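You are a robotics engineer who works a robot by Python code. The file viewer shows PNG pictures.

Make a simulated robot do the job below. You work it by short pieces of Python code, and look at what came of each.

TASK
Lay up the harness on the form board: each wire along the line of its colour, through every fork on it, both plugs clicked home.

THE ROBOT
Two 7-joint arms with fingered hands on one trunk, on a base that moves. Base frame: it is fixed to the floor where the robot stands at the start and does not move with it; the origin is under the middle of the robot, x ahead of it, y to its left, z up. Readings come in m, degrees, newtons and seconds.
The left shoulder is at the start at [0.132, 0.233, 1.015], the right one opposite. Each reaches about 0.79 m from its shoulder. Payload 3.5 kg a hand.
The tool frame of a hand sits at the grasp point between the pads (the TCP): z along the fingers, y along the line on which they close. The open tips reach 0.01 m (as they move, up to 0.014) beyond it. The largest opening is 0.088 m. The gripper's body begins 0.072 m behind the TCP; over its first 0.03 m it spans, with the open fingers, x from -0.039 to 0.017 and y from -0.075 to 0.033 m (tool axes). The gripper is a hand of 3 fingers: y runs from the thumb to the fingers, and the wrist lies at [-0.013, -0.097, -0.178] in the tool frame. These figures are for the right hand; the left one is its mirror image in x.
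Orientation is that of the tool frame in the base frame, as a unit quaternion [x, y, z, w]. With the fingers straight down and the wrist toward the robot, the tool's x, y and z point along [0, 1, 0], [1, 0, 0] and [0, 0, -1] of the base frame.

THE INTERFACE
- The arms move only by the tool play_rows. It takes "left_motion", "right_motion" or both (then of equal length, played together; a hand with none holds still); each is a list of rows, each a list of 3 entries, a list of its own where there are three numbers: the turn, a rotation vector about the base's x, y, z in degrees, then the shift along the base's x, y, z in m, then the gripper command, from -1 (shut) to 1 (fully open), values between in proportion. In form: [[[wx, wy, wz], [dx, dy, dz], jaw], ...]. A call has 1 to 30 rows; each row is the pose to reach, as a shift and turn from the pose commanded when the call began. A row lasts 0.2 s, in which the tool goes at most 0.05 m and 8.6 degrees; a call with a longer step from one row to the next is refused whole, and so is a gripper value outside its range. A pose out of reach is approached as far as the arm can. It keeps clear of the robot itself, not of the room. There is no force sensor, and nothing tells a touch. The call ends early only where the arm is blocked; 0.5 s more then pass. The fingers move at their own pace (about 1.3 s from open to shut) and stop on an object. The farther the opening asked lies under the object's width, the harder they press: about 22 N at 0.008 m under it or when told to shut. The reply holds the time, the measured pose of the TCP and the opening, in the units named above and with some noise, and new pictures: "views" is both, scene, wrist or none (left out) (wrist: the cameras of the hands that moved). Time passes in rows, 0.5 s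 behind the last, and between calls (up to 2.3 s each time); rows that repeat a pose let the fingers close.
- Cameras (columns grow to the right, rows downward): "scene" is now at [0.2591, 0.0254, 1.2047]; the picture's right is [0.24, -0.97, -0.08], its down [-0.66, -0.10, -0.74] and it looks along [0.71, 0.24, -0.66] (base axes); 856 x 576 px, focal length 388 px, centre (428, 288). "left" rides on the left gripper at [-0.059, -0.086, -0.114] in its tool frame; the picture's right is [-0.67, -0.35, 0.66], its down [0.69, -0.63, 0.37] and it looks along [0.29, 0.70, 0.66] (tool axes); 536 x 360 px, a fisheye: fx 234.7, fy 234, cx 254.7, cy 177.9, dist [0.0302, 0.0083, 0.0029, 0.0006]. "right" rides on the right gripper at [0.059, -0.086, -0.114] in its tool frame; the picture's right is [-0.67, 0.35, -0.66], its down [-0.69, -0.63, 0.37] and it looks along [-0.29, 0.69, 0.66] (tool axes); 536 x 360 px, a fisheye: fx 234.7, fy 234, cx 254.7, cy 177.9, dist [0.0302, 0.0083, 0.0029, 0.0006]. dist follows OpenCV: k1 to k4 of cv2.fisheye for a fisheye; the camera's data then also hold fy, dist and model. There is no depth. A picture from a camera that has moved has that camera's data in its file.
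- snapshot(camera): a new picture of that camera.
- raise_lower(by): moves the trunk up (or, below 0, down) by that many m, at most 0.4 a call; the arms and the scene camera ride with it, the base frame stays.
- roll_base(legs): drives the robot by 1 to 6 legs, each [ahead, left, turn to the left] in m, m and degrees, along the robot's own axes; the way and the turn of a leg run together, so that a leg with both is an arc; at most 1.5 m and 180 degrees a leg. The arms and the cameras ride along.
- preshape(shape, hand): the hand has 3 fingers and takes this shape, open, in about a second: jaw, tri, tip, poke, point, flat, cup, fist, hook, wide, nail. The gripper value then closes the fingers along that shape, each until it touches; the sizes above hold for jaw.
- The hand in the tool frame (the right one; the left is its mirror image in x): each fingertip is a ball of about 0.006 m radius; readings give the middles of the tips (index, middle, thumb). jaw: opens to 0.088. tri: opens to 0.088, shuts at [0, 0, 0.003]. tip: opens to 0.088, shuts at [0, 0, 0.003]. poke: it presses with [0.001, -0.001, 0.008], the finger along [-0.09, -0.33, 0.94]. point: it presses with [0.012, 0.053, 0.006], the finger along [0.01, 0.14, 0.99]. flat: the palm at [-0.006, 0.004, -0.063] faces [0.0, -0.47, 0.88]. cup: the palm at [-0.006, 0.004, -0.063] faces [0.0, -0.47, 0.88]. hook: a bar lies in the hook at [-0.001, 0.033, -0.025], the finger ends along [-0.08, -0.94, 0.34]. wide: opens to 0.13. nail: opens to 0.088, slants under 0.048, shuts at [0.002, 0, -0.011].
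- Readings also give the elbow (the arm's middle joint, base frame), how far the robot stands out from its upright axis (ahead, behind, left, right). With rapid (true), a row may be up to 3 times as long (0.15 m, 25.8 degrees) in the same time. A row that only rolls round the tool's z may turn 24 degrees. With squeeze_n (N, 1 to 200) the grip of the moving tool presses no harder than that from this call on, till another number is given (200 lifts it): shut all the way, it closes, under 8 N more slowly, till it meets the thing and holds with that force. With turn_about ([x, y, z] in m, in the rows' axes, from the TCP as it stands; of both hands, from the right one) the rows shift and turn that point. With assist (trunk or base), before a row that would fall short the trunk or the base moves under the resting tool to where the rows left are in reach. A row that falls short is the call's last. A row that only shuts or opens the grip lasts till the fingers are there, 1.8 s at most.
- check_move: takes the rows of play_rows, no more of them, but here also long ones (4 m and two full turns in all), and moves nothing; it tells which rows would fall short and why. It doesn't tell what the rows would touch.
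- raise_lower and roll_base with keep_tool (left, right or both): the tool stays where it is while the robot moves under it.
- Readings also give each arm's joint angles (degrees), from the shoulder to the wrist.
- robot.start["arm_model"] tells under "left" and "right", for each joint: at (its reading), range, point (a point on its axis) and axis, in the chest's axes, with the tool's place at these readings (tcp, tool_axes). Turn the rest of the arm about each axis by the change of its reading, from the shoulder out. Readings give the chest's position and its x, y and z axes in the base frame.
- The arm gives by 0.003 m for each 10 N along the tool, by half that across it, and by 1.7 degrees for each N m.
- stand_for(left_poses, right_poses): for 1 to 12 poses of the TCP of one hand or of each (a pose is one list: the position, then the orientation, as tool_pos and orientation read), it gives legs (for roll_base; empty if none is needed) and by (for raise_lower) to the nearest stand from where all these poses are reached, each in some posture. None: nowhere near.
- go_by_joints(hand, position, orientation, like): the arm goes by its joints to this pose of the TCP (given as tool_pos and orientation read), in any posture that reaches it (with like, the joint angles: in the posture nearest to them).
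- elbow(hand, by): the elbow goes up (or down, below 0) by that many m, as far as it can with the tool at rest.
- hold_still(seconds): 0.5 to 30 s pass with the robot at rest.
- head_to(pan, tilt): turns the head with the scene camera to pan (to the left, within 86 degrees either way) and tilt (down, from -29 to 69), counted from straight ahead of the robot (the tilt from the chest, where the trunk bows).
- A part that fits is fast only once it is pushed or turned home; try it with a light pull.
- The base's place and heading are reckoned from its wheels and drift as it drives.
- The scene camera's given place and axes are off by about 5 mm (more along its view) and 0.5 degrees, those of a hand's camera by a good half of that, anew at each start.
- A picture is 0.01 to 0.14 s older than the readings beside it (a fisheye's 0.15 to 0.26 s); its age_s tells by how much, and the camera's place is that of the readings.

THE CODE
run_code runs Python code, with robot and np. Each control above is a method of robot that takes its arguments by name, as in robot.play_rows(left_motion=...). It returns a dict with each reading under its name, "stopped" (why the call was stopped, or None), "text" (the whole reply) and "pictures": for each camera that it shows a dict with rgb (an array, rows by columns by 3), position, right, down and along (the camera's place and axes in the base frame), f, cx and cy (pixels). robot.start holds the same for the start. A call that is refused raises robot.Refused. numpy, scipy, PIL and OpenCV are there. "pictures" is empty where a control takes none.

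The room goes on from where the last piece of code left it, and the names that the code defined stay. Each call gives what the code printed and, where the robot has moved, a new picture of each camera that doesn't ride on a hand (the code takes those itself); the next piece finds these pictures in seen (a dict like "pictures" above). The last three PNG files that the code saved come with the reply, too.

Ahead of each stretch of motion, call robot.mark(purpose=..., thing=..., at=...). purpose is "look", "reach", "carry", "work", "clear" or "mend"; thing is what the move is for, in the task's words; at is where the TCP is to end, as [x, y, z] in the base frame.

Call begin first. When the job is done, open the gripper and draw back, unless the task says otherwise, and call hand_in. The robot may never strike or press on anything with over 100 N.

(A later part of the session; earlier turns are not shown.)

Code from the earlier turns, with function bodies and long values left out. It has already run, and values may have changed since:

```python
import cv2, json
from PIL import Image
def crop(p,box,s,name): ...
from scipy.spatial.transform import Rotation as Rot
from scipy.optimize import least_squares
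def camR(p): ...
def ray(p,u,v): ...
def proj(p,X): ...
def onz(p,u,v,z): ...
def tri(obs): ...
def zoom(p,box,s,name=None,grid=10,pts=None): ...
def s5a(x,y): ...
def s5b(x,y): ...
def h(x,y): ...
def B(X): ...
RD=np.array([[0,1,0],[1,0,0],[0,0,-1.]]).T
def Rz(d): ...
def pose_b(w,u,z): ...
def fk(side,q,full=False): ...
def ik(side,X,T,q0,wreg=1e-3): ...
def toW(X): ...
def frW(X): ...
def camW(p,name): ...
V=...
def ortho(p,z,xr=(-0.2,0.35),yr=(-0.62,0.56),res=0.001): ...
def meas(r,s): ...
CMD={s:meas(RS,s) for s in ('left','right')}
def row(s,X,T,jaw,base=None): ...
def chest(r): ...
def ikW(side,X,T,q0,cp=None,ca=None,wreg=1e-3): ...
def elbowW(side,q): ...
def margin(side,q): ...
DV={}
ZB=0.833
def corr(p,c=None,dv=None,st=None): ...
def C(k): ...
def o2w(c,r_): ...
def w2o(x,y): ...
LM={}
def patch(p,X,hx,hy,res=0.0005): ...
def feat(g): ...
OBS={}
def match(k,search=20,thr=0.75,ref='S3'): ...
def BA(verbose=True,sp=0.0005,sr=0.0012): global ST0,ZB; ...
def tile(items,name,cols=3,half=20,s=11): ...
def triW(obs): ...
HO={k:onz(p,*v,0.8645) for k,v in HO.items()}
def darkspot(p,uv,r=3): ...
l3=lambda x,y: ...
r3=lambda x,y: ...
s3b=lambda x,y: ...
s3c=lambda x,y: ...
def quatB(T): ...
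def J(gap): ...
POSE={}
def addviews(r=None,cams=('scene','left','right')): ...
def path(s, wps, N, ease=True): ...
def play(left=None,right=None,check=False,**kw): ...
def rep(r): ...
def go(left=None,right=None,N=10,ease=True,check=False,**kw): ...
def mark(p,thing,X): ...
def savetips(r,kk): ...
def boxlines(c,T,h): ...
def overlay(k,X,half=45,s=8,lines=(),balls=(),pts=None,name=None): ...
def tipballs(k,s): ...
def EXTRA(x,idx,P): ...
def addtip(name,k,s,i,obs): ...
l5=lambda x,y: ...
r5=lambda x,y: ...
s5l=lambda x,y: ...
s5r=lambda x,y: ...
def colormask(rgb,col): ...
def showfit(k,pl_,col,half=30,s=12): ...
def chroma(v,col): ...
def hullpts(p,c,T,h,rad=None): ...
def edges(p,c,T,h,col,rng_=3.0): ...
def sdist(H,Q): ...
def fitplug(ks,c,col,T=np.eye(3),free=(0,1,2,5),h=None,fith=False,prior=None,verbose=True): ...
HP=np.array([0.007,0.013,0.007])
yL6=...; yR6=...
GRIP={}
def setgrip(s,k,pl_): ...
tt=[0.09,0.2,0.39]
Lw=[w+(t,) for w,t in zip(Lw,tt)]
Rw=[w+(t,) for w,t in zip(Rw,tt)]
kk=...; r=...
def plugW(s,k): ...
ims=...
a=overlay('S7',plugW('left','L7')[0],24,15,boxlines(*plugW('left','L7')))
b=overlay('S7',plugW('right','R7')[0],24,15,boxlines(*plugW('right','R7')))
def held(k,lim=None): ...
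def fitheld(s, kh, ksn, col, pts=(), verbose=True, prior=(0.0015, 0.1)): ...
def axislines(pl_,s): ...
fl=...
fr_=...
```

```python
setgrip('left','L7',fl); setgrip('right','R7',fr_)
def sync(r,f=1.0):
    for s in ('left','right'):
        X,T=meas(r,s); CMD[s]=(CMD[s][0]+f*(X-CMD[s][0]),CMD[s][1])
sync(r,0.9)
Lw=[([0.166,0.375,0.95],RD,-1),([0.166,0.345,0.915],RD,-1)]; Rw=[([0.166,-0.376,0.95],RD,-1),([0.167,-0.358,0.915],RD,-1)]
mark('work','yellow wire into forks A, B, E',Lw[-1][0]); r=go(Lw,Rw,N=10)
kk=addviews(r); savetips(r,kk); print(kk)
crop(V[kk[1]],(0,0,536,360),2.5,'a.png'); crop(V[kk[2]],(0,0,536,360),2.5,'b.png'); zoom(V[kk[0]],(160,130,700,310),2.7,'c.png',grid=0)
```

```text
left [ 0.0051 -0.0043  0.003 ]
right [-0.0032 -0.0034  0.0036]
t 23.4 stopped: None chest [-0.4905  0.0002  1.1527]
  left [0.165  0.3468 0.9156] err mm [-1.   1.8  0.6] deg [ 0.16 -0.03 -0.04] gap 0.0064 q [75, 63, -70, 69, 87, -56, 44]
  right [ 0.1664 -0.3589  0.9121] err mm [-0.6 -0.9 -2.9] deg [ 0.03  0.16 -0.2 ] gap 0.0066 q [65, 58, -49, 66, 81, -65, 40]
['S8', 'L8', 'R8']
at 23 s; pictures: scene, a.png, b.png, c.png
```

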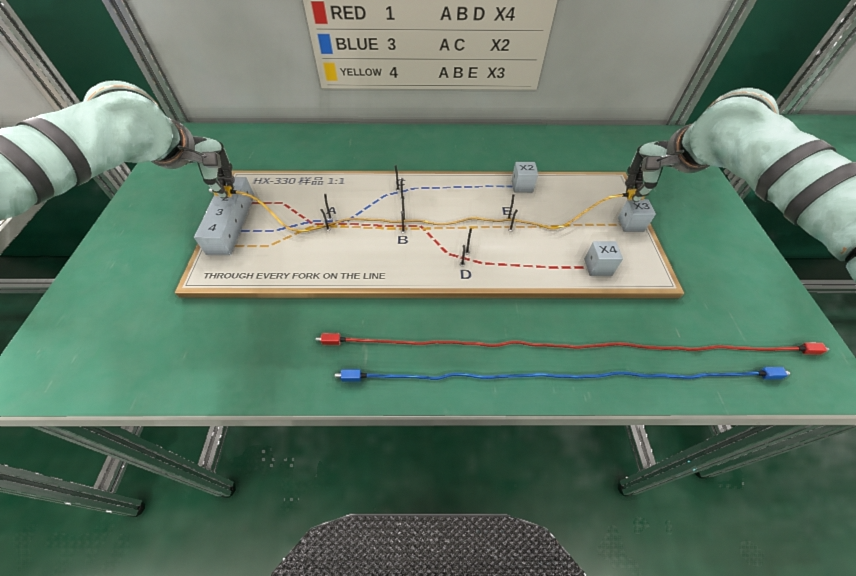

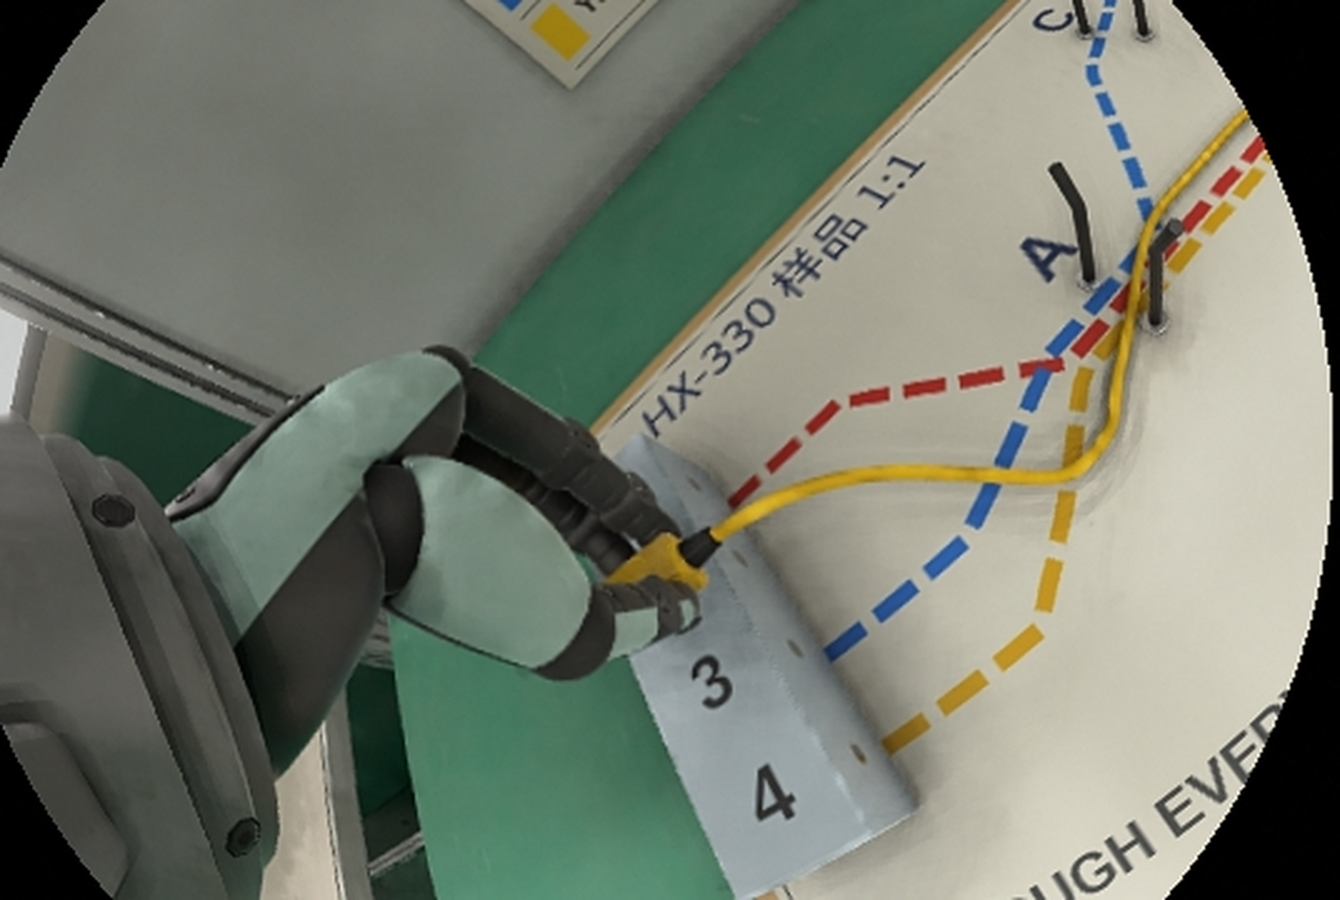

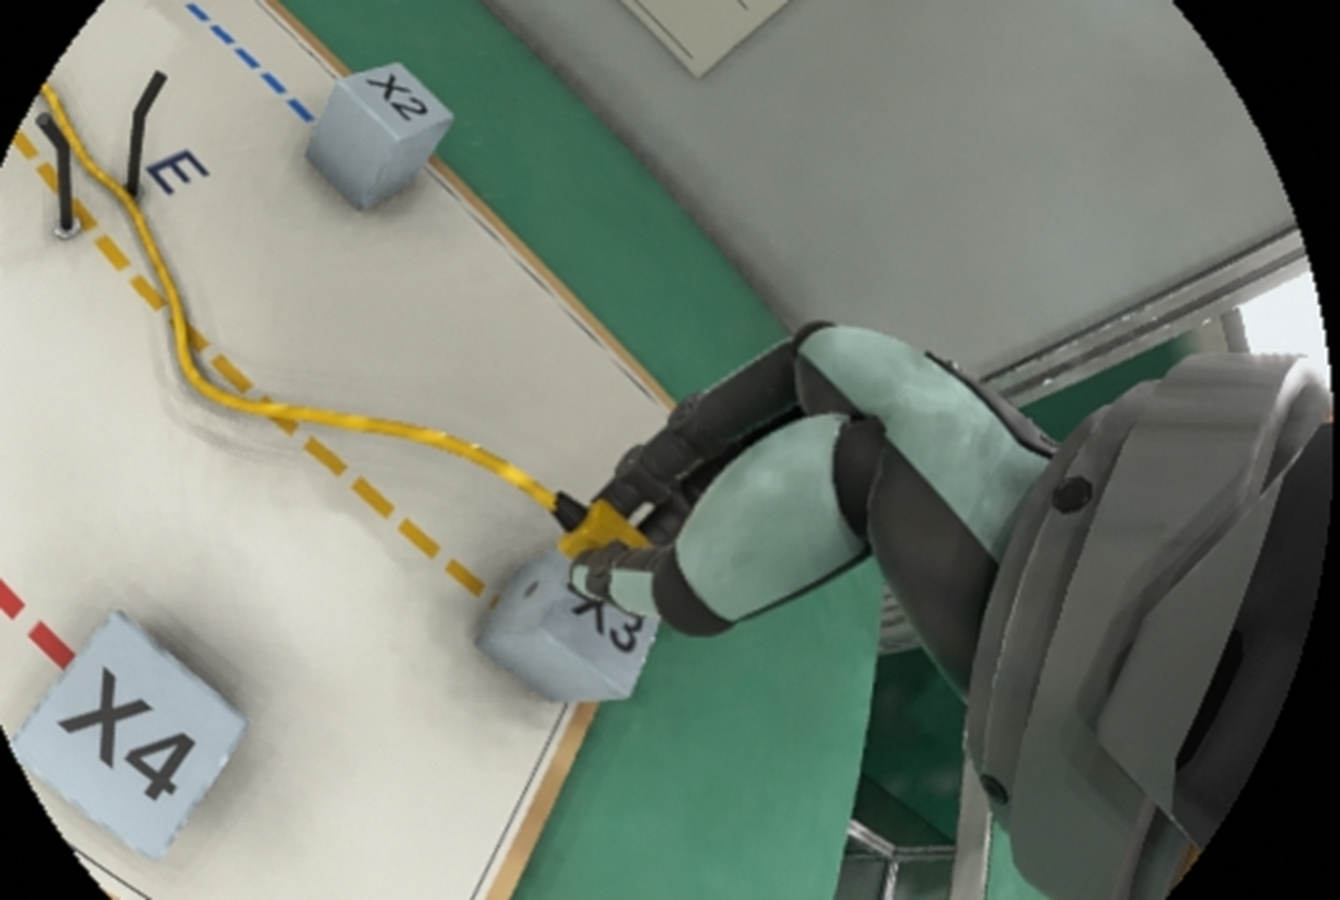

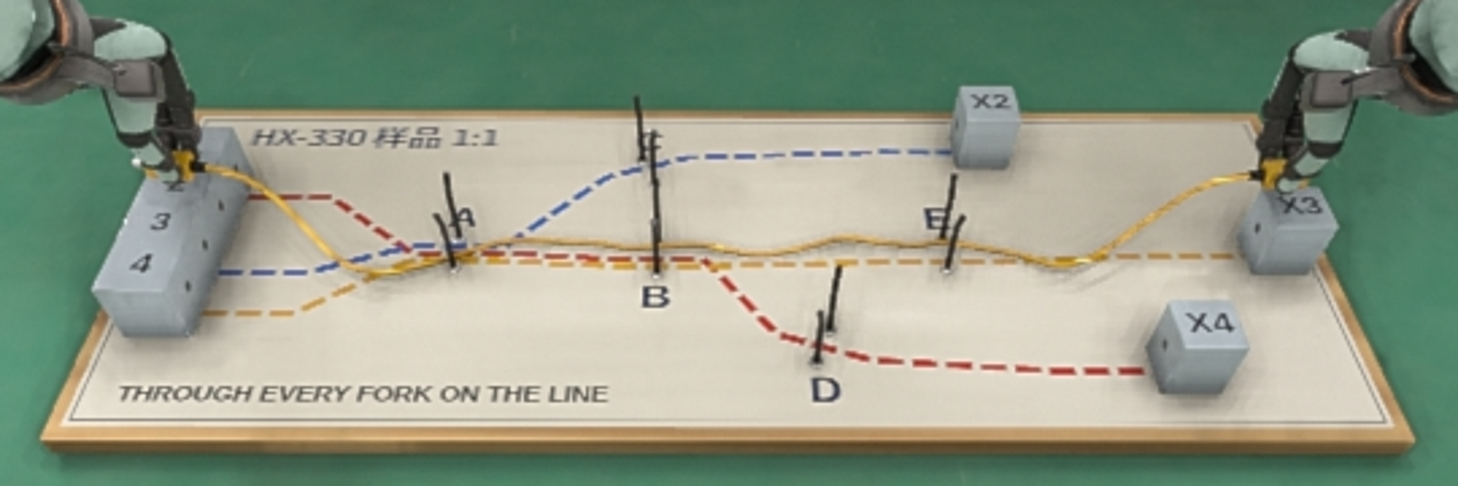

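```python
print({k:match(k,search=8,thr=0.75) for k in kk})
def addhole(k,l,r_=5,sig=0.4):
    uv=darkspot(C(k),proj(C(k),LM[l]),r_); print(k,l,np.round(np.array(uv)-proj(C(k),LM[l]),1)); OBS[(k,l)]=(*uv,sig)
for l in ('h1','h3','h4'): addhole('L8',l)
addhole('R8','X3')
def BAq(ks):
    BA(False); print('ZB',round(ZB,4),{k:np.round(np.r_[DV[k][:3]*1000,np.degrees(DV[k][3:])],2).tolist() for k in ks if k in DV})
    for l in HO: HO[l]=LM[l]
BAq(kk); print(HO)
def ring(c,rad): 
    P=[c+rad*np.array([np.cos(t),0,np.sin(t)]) for t in np.linspace(0,2*np.pi,17)]; return list(zip(P[:-1],P[1:]))
Image.fromarray(np.hstack([overlay('L8',HO['h4'],20,18,ring(HO['h4'],0.003)),overlay('R8',HO['X3'],20,18,ring(HO['X3'],0.003))])).save('a.png')
held('L8'); held('R8'); fl=fitheld('left','L8','S8','y'); fr_=fitheld('right','R8','S8','y')
Image.fromarray(np.vstack([np.hstack([overlay('L8',fl[0],36,10,axislines(fl,'left')),overlay('R8',fr_[0],36,10,axislines(fr_,'right'))]),np.hstack([overlay('S8',fl[0],24,15,axislines(fl,'left')),overlay('S8',fr_[0],24,15,axislines(fr_,'right'))])])).save('b.png')
```

```text
{'S8': 24, 'L8': 9, 'R8': 0}
L8 h1 [3.6 0.2]
L8 h3 [ 1.6 -0.1]
L8 h4 [1.1 1.7]
R8 X3 [-2.6 -1.1]
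ZB 0.8352 {'S8': [-0.07, -0.13, 0.01, -0.01, 0.0, -0.02], 'L8': [0.14, -0.21, 0.49, -0.03, -0.02, -0.03], 'R8': [-0.17, -0.58, 0.13, -0.03, 0.01, -0.02]}
{'h1': array([0.2145, 0.3415, 0.8645]), 'h2': array([0.1815, 0.3451, 0.8607]), 'h3': array([0.1426, 0.3436, 0.8617]), 'h4': array([0.1046, 0.3442, 0.8615]), 'X2': array([ 0.2747, -0.1745,  0.8612]), 'X3': array([ 0.1632, -0.3628,  0.8626]), 'X4': array([ 0.06  , -0.2751,  0.8606])}
left [60, 17] c-TCP mm [-3.   5.3 -2.9] rot [14.5 -3.1  5.7] tip-TCP [-5.4 27.   2.6] sd [0.7 0.4 0.9] [2.9 3.3 2.4] along [] rms 0.51
right [60, 23] c-TCP mm [-3.2 -2.5 -3.1] rot [-3.2 23.3 -1.9] tip-TCP [ -3.7 -25.   -1.7] sd [0.7 0.3 0.9] [2.4 2.6 2.8] along [] rms 0.81
at 23 s; pictures: a.png, b.png
```

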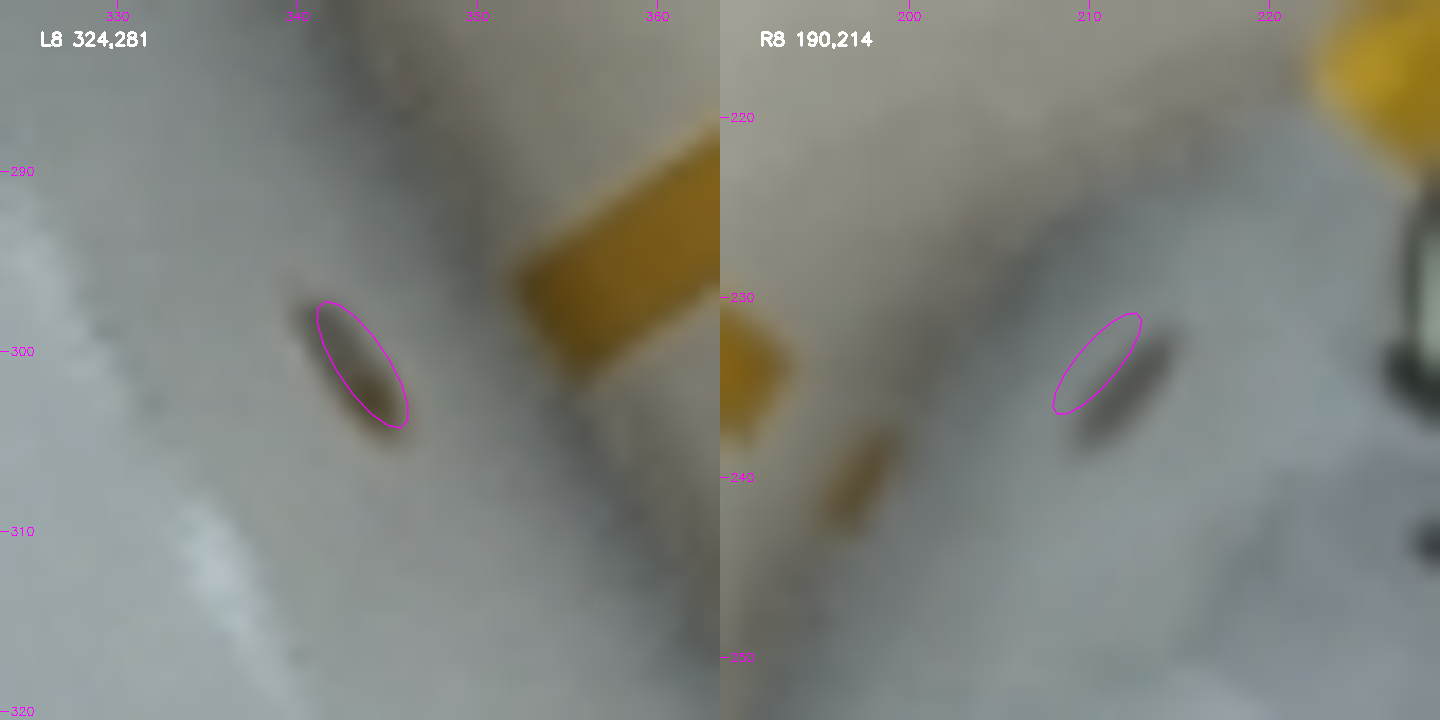

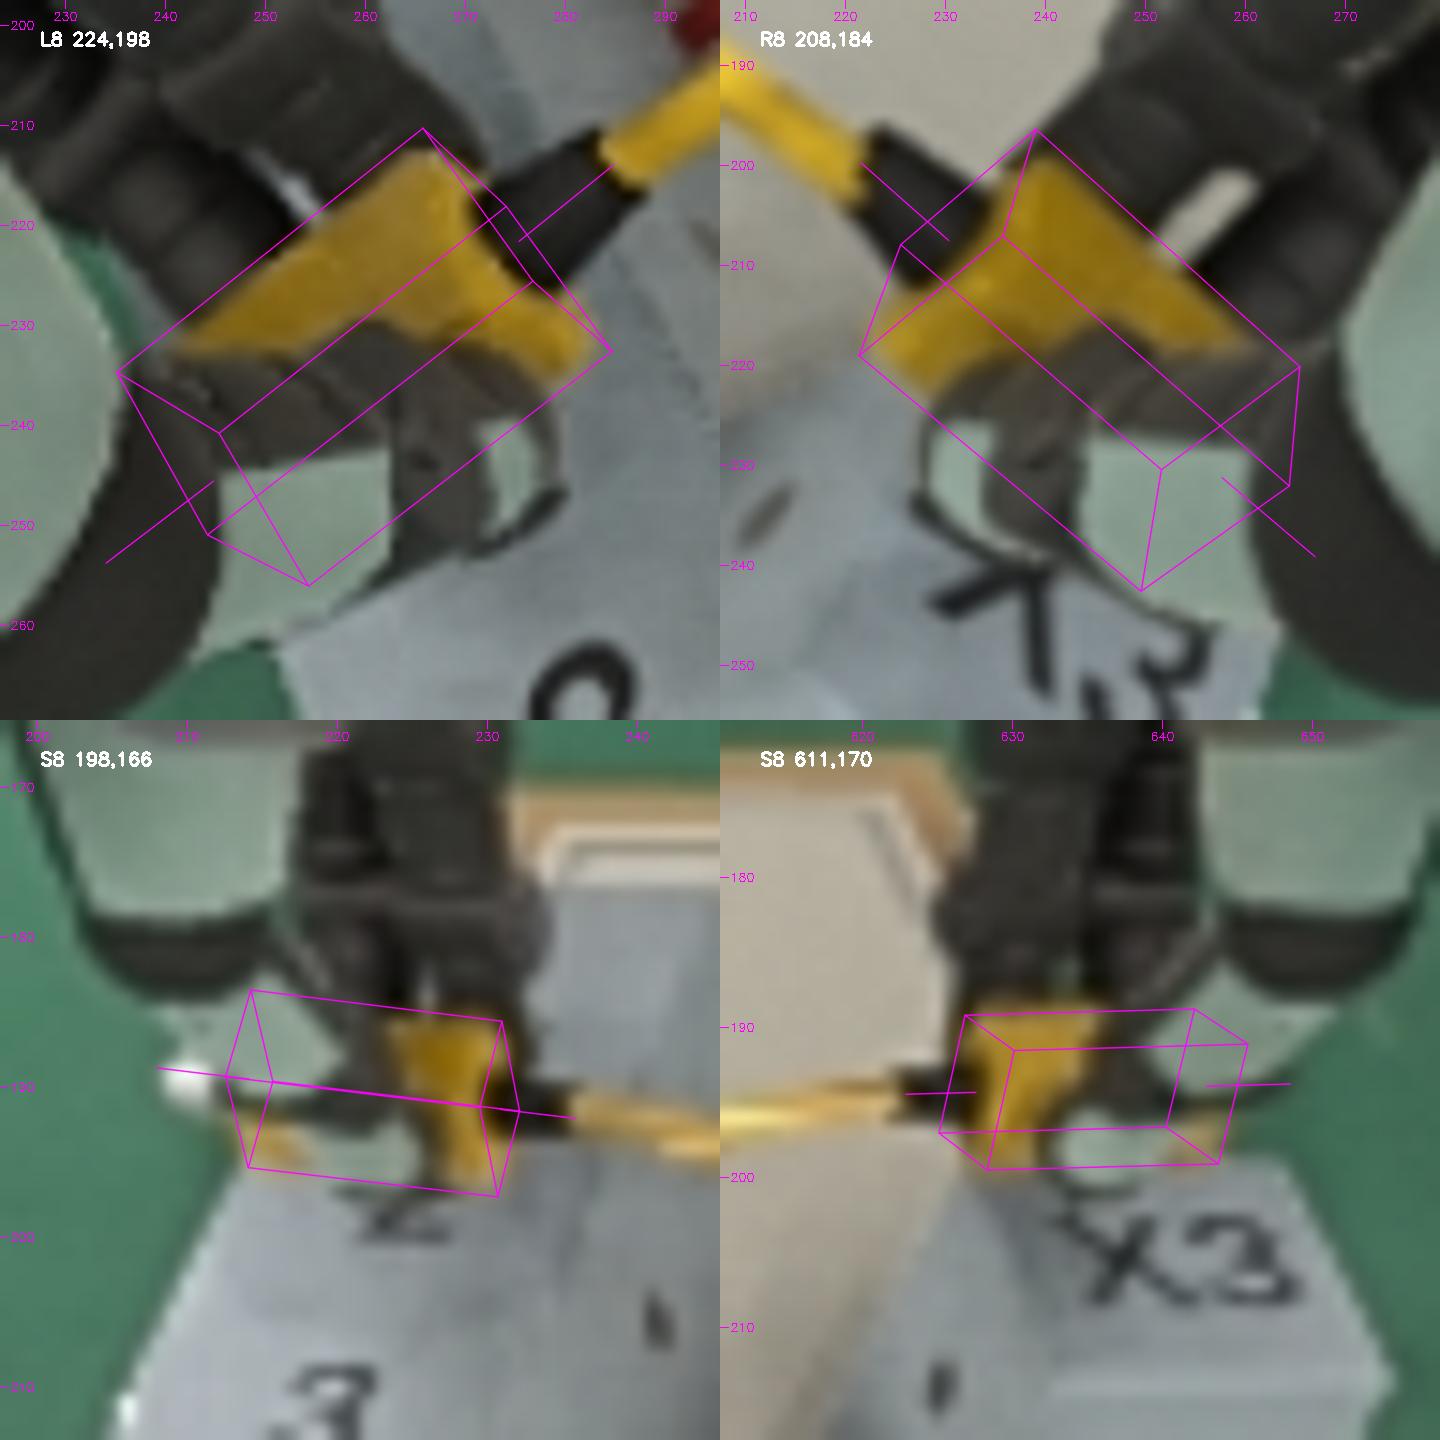

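```python
def spot(p,uv,r=6):
    g=cv2.cvtColor(p['rgb'],cv2.COLOR_RGB2GRAY); bg=cv2.morphologyEx(g,cv2.MORPH_CLOSE,cv2.getStructuringElement(cv2.MORPH_ELLIPSE,(2*r-1,2*r-1))).astype(np.float32)
    d=1-g.astype(np.float32)/np.maximum(bg,1); u,v=uv
    for _ in range(3):
        x0=int(round(u))-r; y0=int(round(v))-r; w=d[y0:y0+2*r+1,x0:x0+2*r+1]; a=np.clip(w-0.35*w.max(),0,0.35*w.max()); yy,xx=np.mgrid[:w.shape[0],:w.shape[1]]
        u=x0+(a*xx).sum()/a.sum(); v=y0+(a*yy).sum()/a.sum()
    return u,v
def addhole(k,l,r_=5,sig=0.4,uv=None):
    uv=spot(C(k),proj(C(k),LM[l]) if uv is None else uv,r_); print(k,l,np.round(uv,1),np.round(np.array(uv)-proj(C(k),LM[l]),1)); OBS[(k,l)]=(*uv,sig)
addhole('L8','h1',4,uv=(277.5,193)); addhole('L8','h2',4); addhole('L8','h3',uv=(318,258.5)); addhole('L8','h4',uv=(342.9,301.2)); addhole('R8','X3',uv=(212.2,235.3))
BAq(kk); print(HO)
for k,l in (('L8','h1'),('L8','h3'),('L8','h4'),('R8','X3')): print(l,np.round(proj(C(k),LM[l])-OBS[(k,l)][:2],2))
def fitgrip(s,khs,col,pts=(),pm=None,psd=(0.001,0.001,0.001,0.07,0.07,0.04),verbose=True):
    # joint fit of one in-hand pose; pts: (view,(u,v),axis distance,sigma px,sigma along); pm prior mean (c in W-aligned axes, rotvec)
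    sg=1 if s=='left' else -1; ps=[C(k) for k in khs]; h=HP
    c0,T0=(RD@GRIP[s][0],RD@GRIP[s][1]) if pm is None else (np.array(pm[0]),Rot.from_rotvec(np.radians(pm[1])).as_matrix())
    ds=sorted({a[2] for a in pts}); sc=np.array([.001]*3+[.05]*3+[.001]*len(ds)); pri=np.array(list(psd)+[0.0015]*len(ds)); x=np.zeros(len(sc))
    def un(x,k):
        X,T=POSE[('L' if s=='left' else 'R')+k[1:]]; Q=T@RD.T; return X+Q@(c0+x[:3]),Q@Rot.from_rotvec(x[3:6]).as_matrix()@T0,h
    pv=[C(a[0]) for a in pts]
    for rg in (4.0,2.5,2.0):
        E=[edges(p,*un(x,k),col,rg) for k,p in zip(khs,ps)]
        def f(y):
            z=(y-1)*sc; o=[sdist(hullpts(p,*un(z,k)),e_[:,:2])/(0.6*np.sqrt(len(khs))) for k,p,e_ in zip(khs,ps,E) if len(e_)]
            for p,a in zip(pv,pts):
                cc,TT,_=un(z,a[0]); o.append((proj(p,cc+TT@[0,sg*(a[2]+z[6+ds.index(a[2])]),0])-a[1])/a[3])
            return np.concatenate(o+[z/pri])
        s_=least_squares(f,x/sc+1,loss='soft_l1',diff_step=1e-3); x=(s_.x-1)*sc
    c=c0+x[:3]; T=Rot.from_rotvec(x[3:6]).as_matrix()@T0
    if verbose: print(s,[len(e_) for e_ in E],'c',np.round(c*1000,1),'rot',np.round(np.degrees(Rot.from_matrix(T).as_rotvec()),1),'tip',np.round((c+T@[0,sg*0.0225,0])*1000,1),'along',np.round(x[6:]*1000,1),'pt res',np.round(s_.fun[len(s_.fun)-len(x)-2*len(pts):len(s_.fun)-len(x)],1))
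    return RD.T@c,RD.T@T
ptsL=[('S7',(149+125/15-.5,111+334/15-.5),0.020,0.35),('S7',(149+555/15-.5,111+353/15-.5),-0.021,0.5),('S8',(198+187/15-.5,166+(1079-720)/15-.5),0.020,0.35),('S8',(198+572/15-.5,166+(1110-720)/15-.5),-0.021,0.5),('L8',(224+608/10-.5,198+165/10-.5),-0.021,0.5)]
ptsR=[('S7',(653+(886-720)/15-.5,115+345/15-.5),-0.021,0.5),('S8',(611+(897-720)/15-.5,170+(1098-720)/15-.5),-0.021,0.5),('R8',(208+(858-720)/10-.5,184+168/10-.5),-0.021,0.5)]
gl=fitgrip('left',['L7','L8'],'y',ptsL,pm=([-0.0047,0.005,-0.004],[2,0,0])); gr=fitgrip('right',['R8'],'y',ptsR,pm=([-0.0045,-0.0025,-0.005],[-2,0,0]))
GRIP['left']=gl; GRIP['right']=gr
def showgrip(kk,name='a.png'):
    ims=[]
    for s,k in (('left',kk[1]),('right',kk[2])):
        pl_=plugW(s,k); ims.append(np.vstack([overlay(k,pl_[0],36,10,axislines(pl_,s)),overlay(kk[0],pl_[0],24,15,axislines(pl_,s))]))
    Image.fromarray(np.hstack(ims)).save(name)
showgrip(kk)
```

```text
L8 h1 [278.2 192.6] [-2.1 -0.3]
L8 h2 [295.4 222.7] [-0.4 -0.1]
L8 h3 [317.6 259. ] [-1.4  0.7]
L8 h4 [343.1 301.1] [-0.6  0.4]
R8 X3 [211.9 235.1] [1.5 1.5]
ZB 0.8354 {'S8': [-0.08, -0.12, 0.0, -0.01, 0.0, -0.02], 'L8': [0.21, -0.37, 0.24, -0.05, -0.02, -0.02], 'R8': [0.13, 0.02, 0.06, -0.0, -0.01, 0.0]}
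{'h1': array([0.2183, 0.344 , 0.8619]), 'h2': array([0.1817, 0.3451, 0.8606]), 'h3': array([0.143 , 0.3446, 0.8612]), 'h4': array([0.1047, 0.3443, 0.8615]), 'X2': array([ 0.2745, -0.1746,  0.8613]), 'X3': array([ 0.1636, -0.3638,  0.862 ]), 'X4': array([ 0.0597, -0.2752,  0.8608])}
h1 [-0.18  0.38]
h3 [ 0.03 -0.09]
h4 [ 0.   -0.17]
X3 [ 0.04 -0.07]
left [64, 53] c [-3.7  5.1 -3.2] rot [ 3.4  7.2 -0. ] tip [-3.6 27.6 -1.9] along [-0.3  1.7] pt res [ 2.8 -0.8  3.2  0.7 -1.2  1.9 -0.8  0.1  0.5  1.8]
right [58] c [-1.8 -2.2 -4.6] rot [-2.2 19.6  0.3] tip [ -1.6 -24.6  -3.7] along [0.1] pt res [-1.4 -0.5 -0.3 -0.3  0.7  0. ]
at 23 s; pictures: a.png
```

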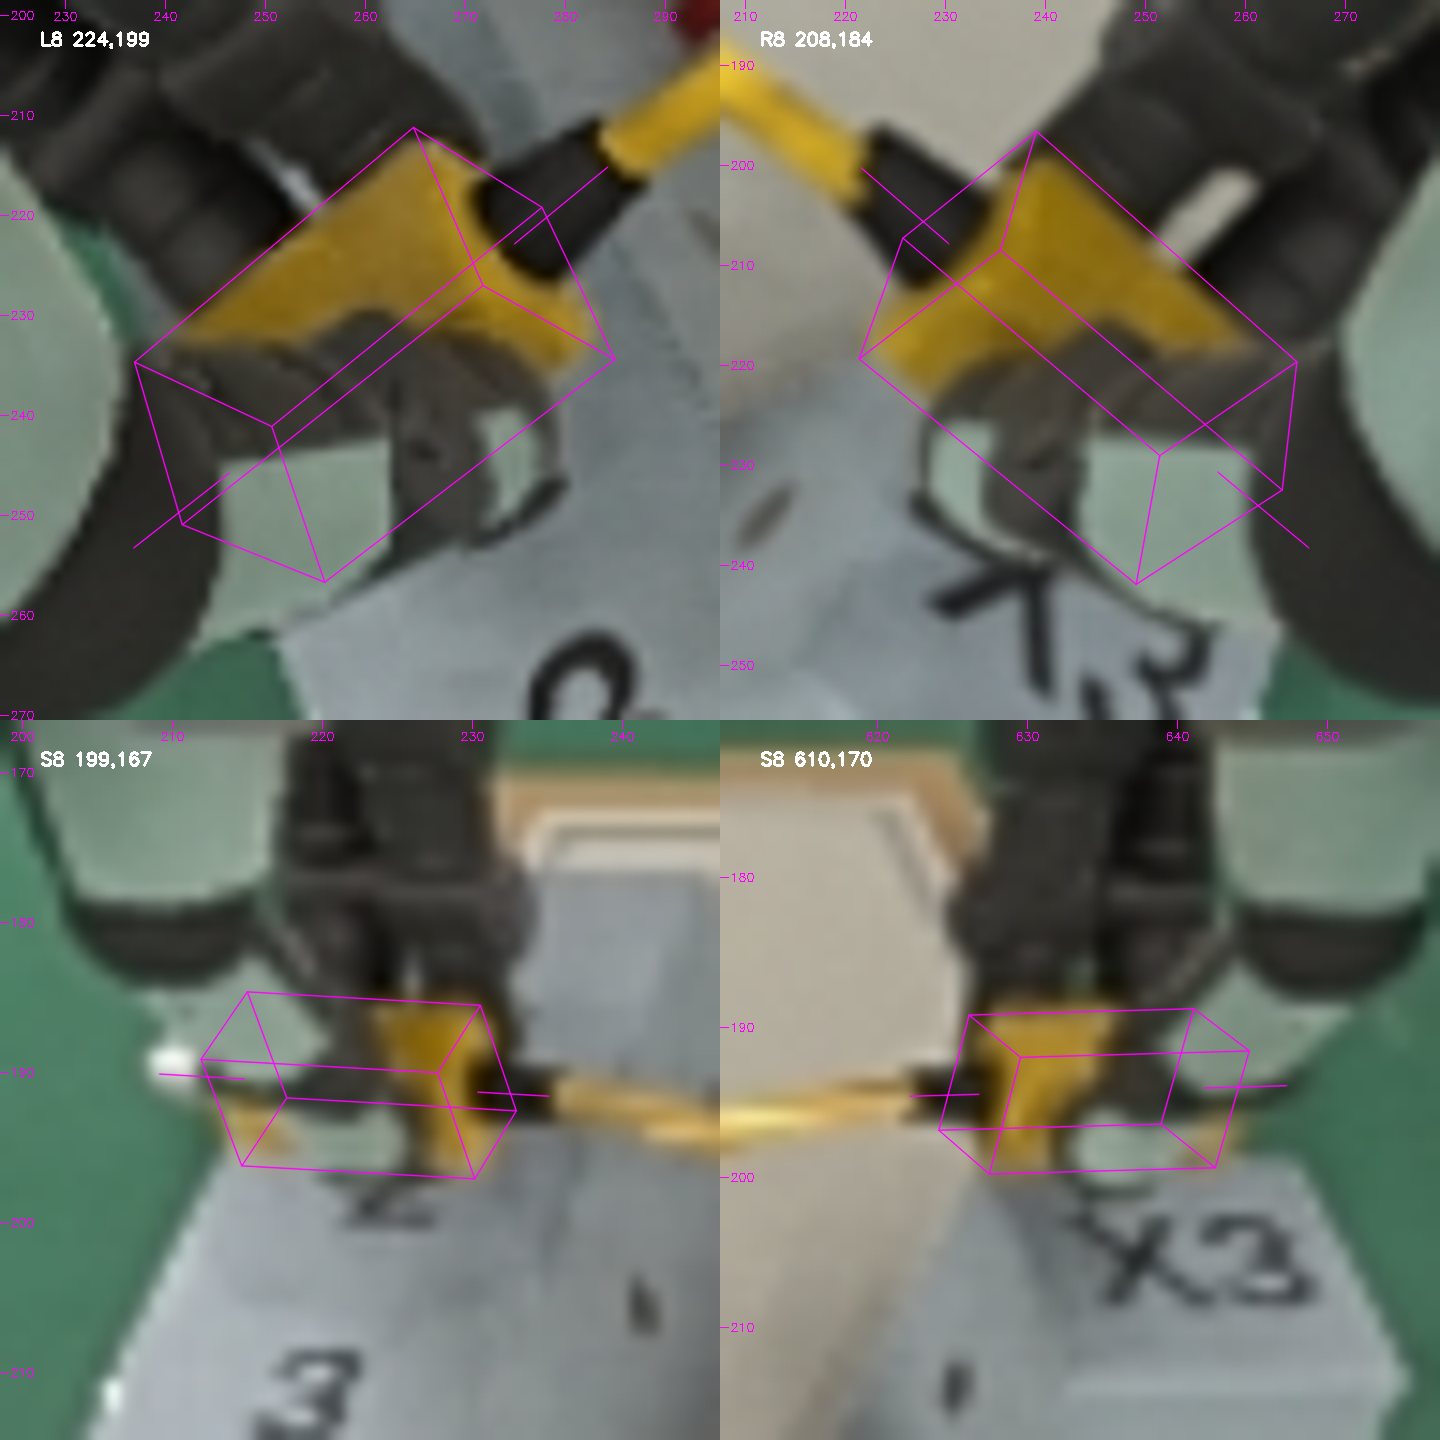

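```python
print(r['left_fingertips'],r['right_fingertips'])
def enh(im):
    f=im.astype(np.float32)/255; return (np.clip(f*1.5,0,1)**0.9*255).astype(np.uint8)
ims=[enh(zoom(V[k],(236,198,296,258),8)) for k in ('L6','L7','L8')]; ims2=[enh(zoom(V[k],(212,186,272,246),8)) for k in ('R6','R7','R8')]
Image.fromarray(np.vstack([np.hstack(ims),np.hstack(ims2)])).save('a.png')
```

```text
[[-0.0057, 0.0079, 0.0039], [0.0091, 0.0091, 0.0025], [-0.0007, -0.0123, 0.002]] [[0.0055, 0.006, 0.0034], [-0.0106, 0.0071, 0.0026], [0.0014, -0.0141, 0.0022]]
at 23 s; pictures: a.png
```

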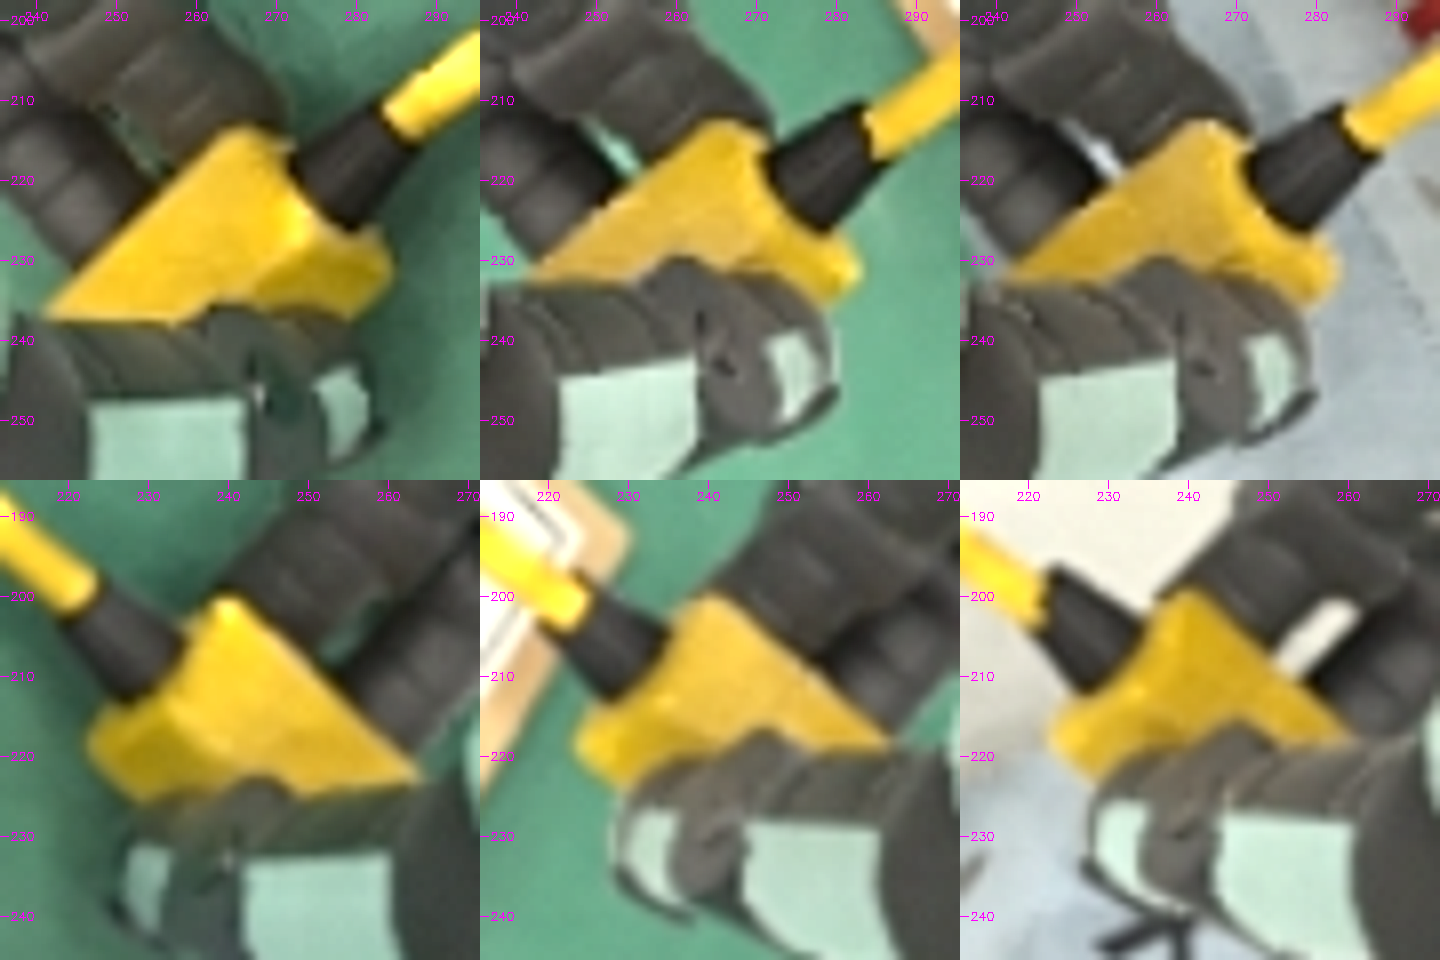

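```python
gl=fitgrip('left',['L7','L8'],'y',ptsL,pm=([-0.0047,0.005,-0.004],[2,0,0]),psd=(0.001,0.001,0.001,0.07,0.01,0.04)); gr=fitgrip('right',['R8'],'y',ptsR,pm=([-0.0045,-0.0025,-0.005],[-2,0,0]),psd=(0.001,0.001,0.001,0.07,0.005,0.04))
GRIP['left']=gl; GRIP['right']=gr
def tcp_for(s,hole,gapy,dx=0,dz=0,f=1.0):
    # gapy: distance of the plug's front face from the socket face
    sg=1 if s=='left' else -1; c,Tp=RD@GRIP[s][0],RD@GRIP[s][1]
    ax=Tp[:,1]; v=np.cross(ax,[0,1,0]); Q=Rot.from_rotvec(f*v).as_matrix()
    tip=Q@(c+Tp@[0,sg*0.0225,0])
    return HO[hole]+[dx,-sg*(gapy-0.0095),dz]-tip, Q@RD
XL,TL=tcp_for('left','h4',0.0155); XR_,TR=tcp_for('right','X3',0.0155); print(XL,XR_)
Lw=[([0.135,0.316,0.905],None,-1,0.5),(XL+[0.002,-0.001,0.014],TL,-1,0.82),(XL,TL,-1,1)]
Rw=[([0.167,-0.336,0.903],None,-1,0.5),(XR_+[0,0.001,0.014],TR,-1,0.82),(XR_,TR,-1,1)]
mark('carry','yellow plugs to header 4 and holder X3',XL); r=go(Lw,Rw,N=10)
kk=addviews(r); savetips(r,kk); print(kk,r['left_fingertips'],r['right_fingertips'])
crop(V[kk[1]],(0,0,536,360),2.5,'a.png'); crop(V[kk[2]],(0,0,536,360),2.5,'b.png'); zoom(V[kk[0]],(160,130,700,310),2.7,'c.png',grid=0)
```

```text
left [65, 54] c [-3.7  5.1 -3.2] rot [3.9 0.1 0.2] tip [-3.7 27.6 -1.7] along [-0.3  1.6] pt res [ 2.7 -1.   3.4  0.8 -1.3  1.8 -0.7  0.1  0.4  1.7]
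right [59] c [-1.8 -2.4 -4.8] rot [-3.4  0.  -0.5] tip [ -2.  -24.9  -3.4] along [0.1] pt res [-1.7 -0.  -0.5 -0.   0.7  0.2]
[0.1084 0.3109 0.865 ] [ 0.1654 -0.3332  0.8669]
t 25.8 stopped: None chest [-0.4909  0.0004  1.1527]
  left [0.1064 0.3131 0.8652] err mm [-1.9  2.2  0.2] deg [ 0.1  -0.08 -0.43] gap 0.0064 q [67, 68, -70, 87, 74, -50, 61]
  right [ 0.1658 -0.3331  0.8656] err mm [ 0.4  0.1 -1.3] deg [-0.04  0.05 -0.  ] gap 0.0066 q [61, 54, -49, 64, 78, -59, 40]
['S9', 'L9', 'R9'] [[-0.0057, 0.0079, 0.0039], [0.0091, 0.0091, 0.0025], [-0.0007, -0.0123, 0.002]] [[0.0055, 0.006, 0.0034], [-0.0106, 0.0071, 0.0026], [-0.0004, -0.0138, 0.0013]]
at 26 s; pictures: scene, a.png, b.png, c.png
```

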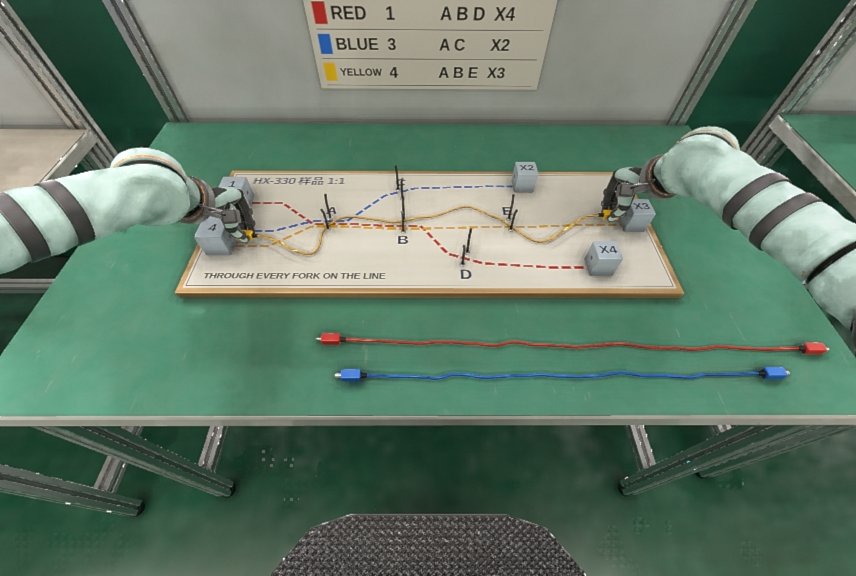

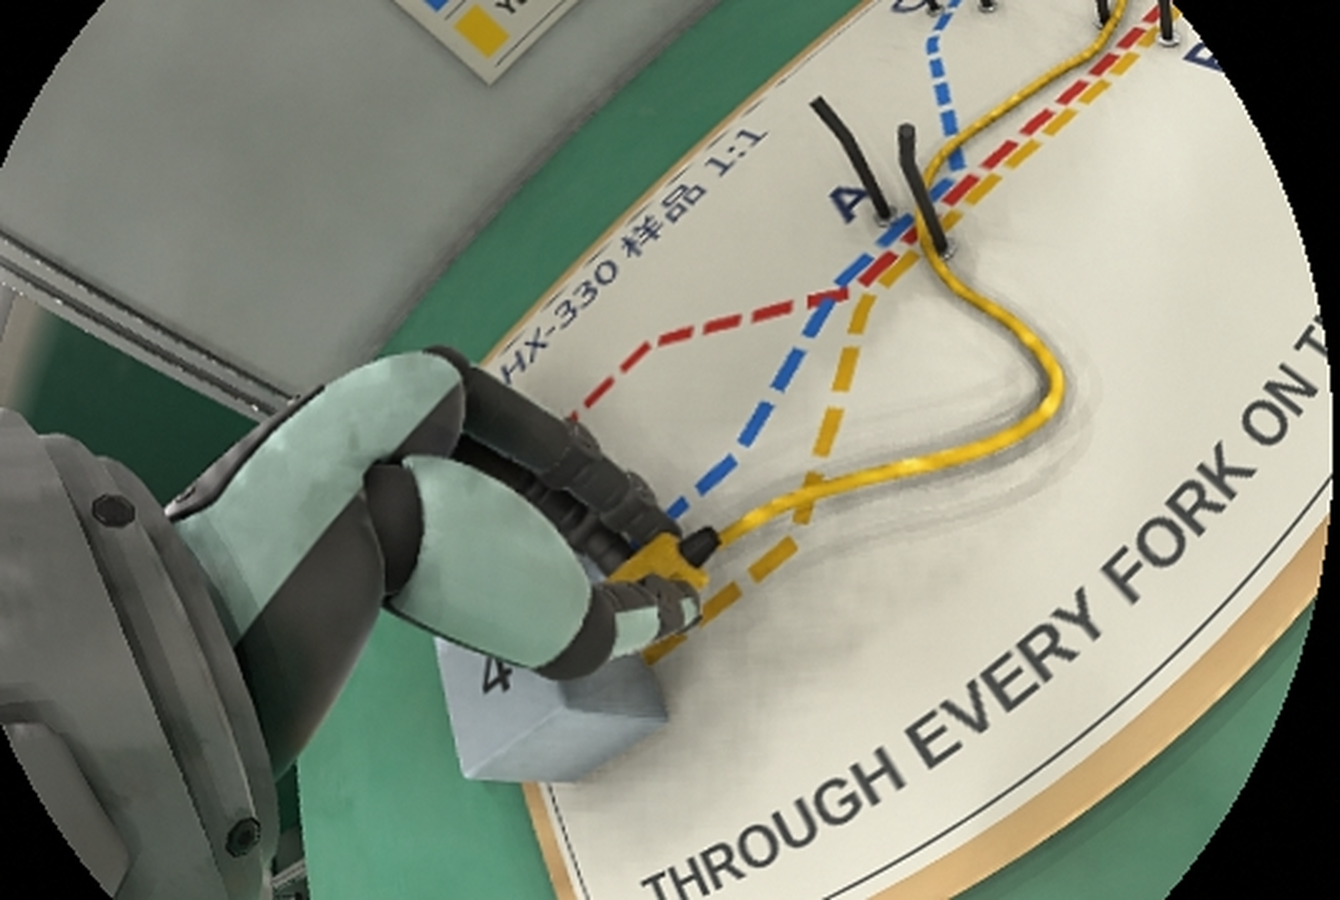

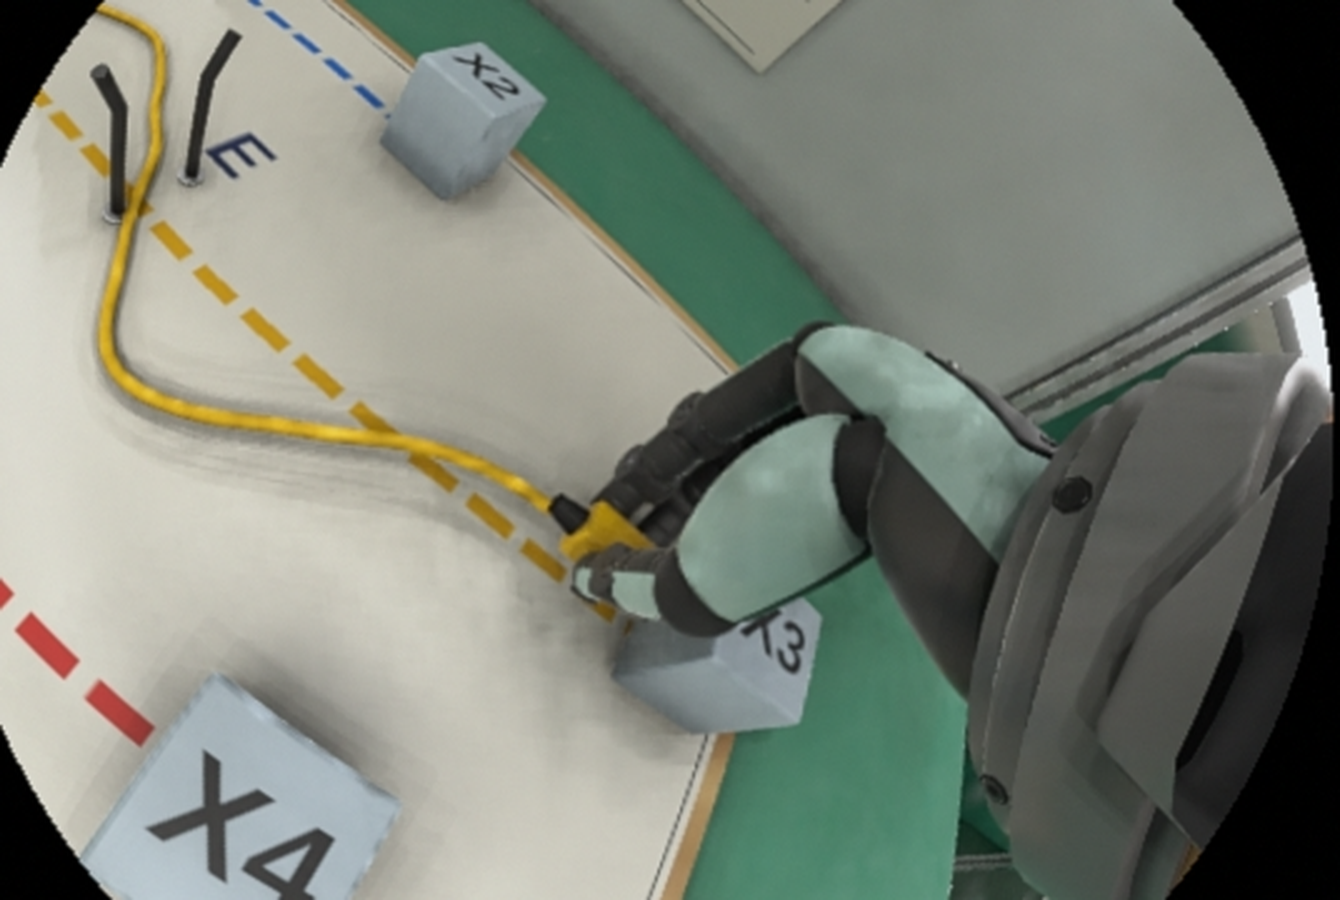

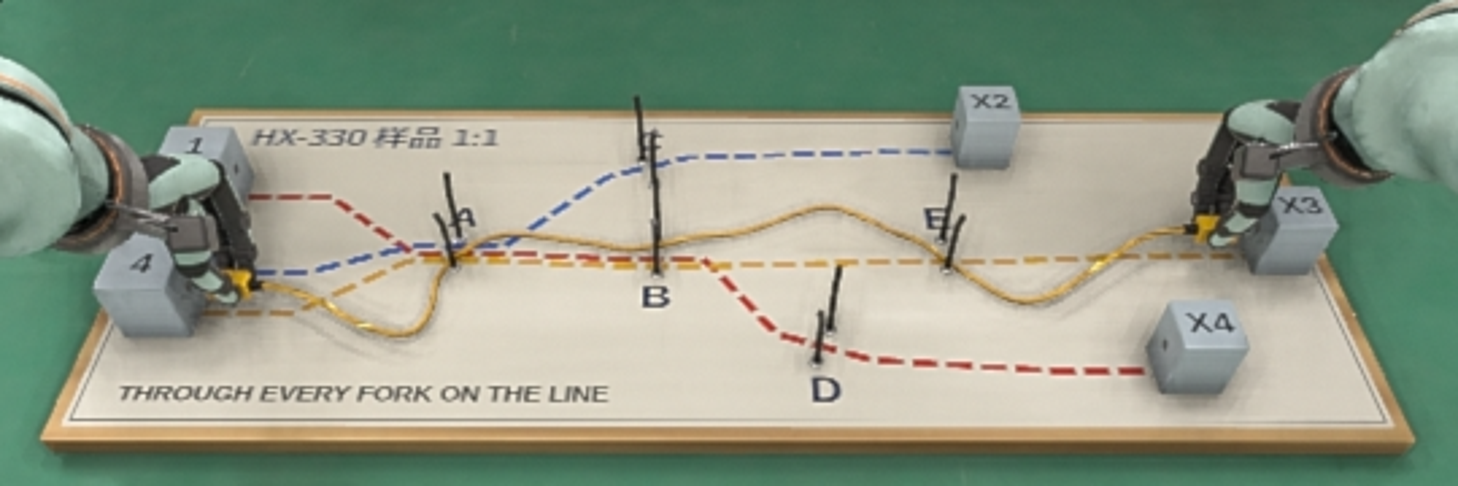

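```python
ps=[robot.snapshot(camera='right')['pictures']['right'] for _ in range(4)]; print([toW(p['position']) for p in ps],V['R9']['position'])
LM['b30']=np.array([0.061,-0.245,ZB]); LM['b31']=np.array([0.163,-0.29,ZB]); LM['b32']=np.array([0.163,-0.20,ZB]); LM['b33']=np.array([0.273,-0.13,ZB])
for l in ('b30','b31','b32','b33'): OBS[('S3',l)]=(*proj(C('S3'),LM[l]),0.2)
print({k:match(k,search=8,thr=0.78) for k in ['S2','S5','L3','R3','R4','R5','R7','R8']+kk}); BAq(kk+['R8'])
held('L9'); held('R9')
gl=fitgrip('left',['L9'],'y',psd=(0.0007,0.001,0.0007,0.03,0.005,0.03)); gr=fitgrip('right',['R9'],'y',psd=(0.0007,0.001,0.0007,0.03,0.005,0.03))
def tipoff(s,k,hole):
    sg=1 if s=='left' else -1; c,T,_=plugW(s,k); d=(c+T@[0,sg*0.0225,0]-HO[hole])*1000
    print(s,'tip - hole mm',np.round(d,1),'face gap',round(-sg*d[1]+9.5,1),'plug rot',np.round(np.degrees(Rot.from_matrix(T).as_rotvec()),1)); return d
tipoff('left','L9','h4'); tipoff('right','R9','X3')
ims=[]
for s,k,hole in (('left','L9','h4'),('right','R9','X3')):
    pl_=plugW(s,k); ims.append(np.vstack([overlay(k,pl_[0],36,10,axislines(pl_,s)+ring(HO[hole],0.003)),overlay('S9',pl_[0],24,15,axislines(pl_,s)+ring(HO[hole],0.003))]))
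Image.fromarray(np.hstack(ims)).save('a.png')
Image.fromarray(np.hstack([overlay('S9',HO['h4'],20,18),overlay('S9',HO['X3'],20,18)])).save('b.png')
```

```text
[array([ 0.0809, -0.2813,  0.9821]), array([ 0.0809, -0.2813,  0.9821]), array([ 0.0809, -0.2813,  0.9821]), array([ 0.0809, -0.2813,  0.9821])] [ 0.0809 -0.2813  0.9821]
{'S2': 32, 'S5': 31, 'L3': 25, 'R3': 25, 'R4': 15, 'R5': 7, 'R7': 6, 'R8': 2, 'S9': 29, 'L9': 5, 'R9': 1}
ZB 0.835 {'S9': [-0.0, -0.09, -0.03, -0.0, 0.0, -0.0], 'L9': [0.83, -0.15, 1.02, -0.0, -0.07, -0.01], 'R9': [-0.15, 0.86, 0.38, 0.05, -0.0, 0.03], 'R8': [0.37, -0.25, 0.05, -0.02, -0.02, -0.01]}
left [7] c [-3.9  6.2 -3.2] rot [4.7 0.1 0.2] tip [-3.9 28.6 -1.3] along [] pt res []
right [52] c [-1.3 -2.  -4.6] rot [-4.1  0.  -0.6] tip [ -1.5 -24.5  -3. ] along [] pt res []
left tip - hole mm [-2.  -3.8  0.6] face gap 13.3 plug rot [ 0.1  0.  -0.4]
right tip - hole mm [ 0.   6.5 -0.5] face gap 16.0 plug rot [-0.   0.1 -0. ]
at 26 s; pictures: a.png, b.png
```

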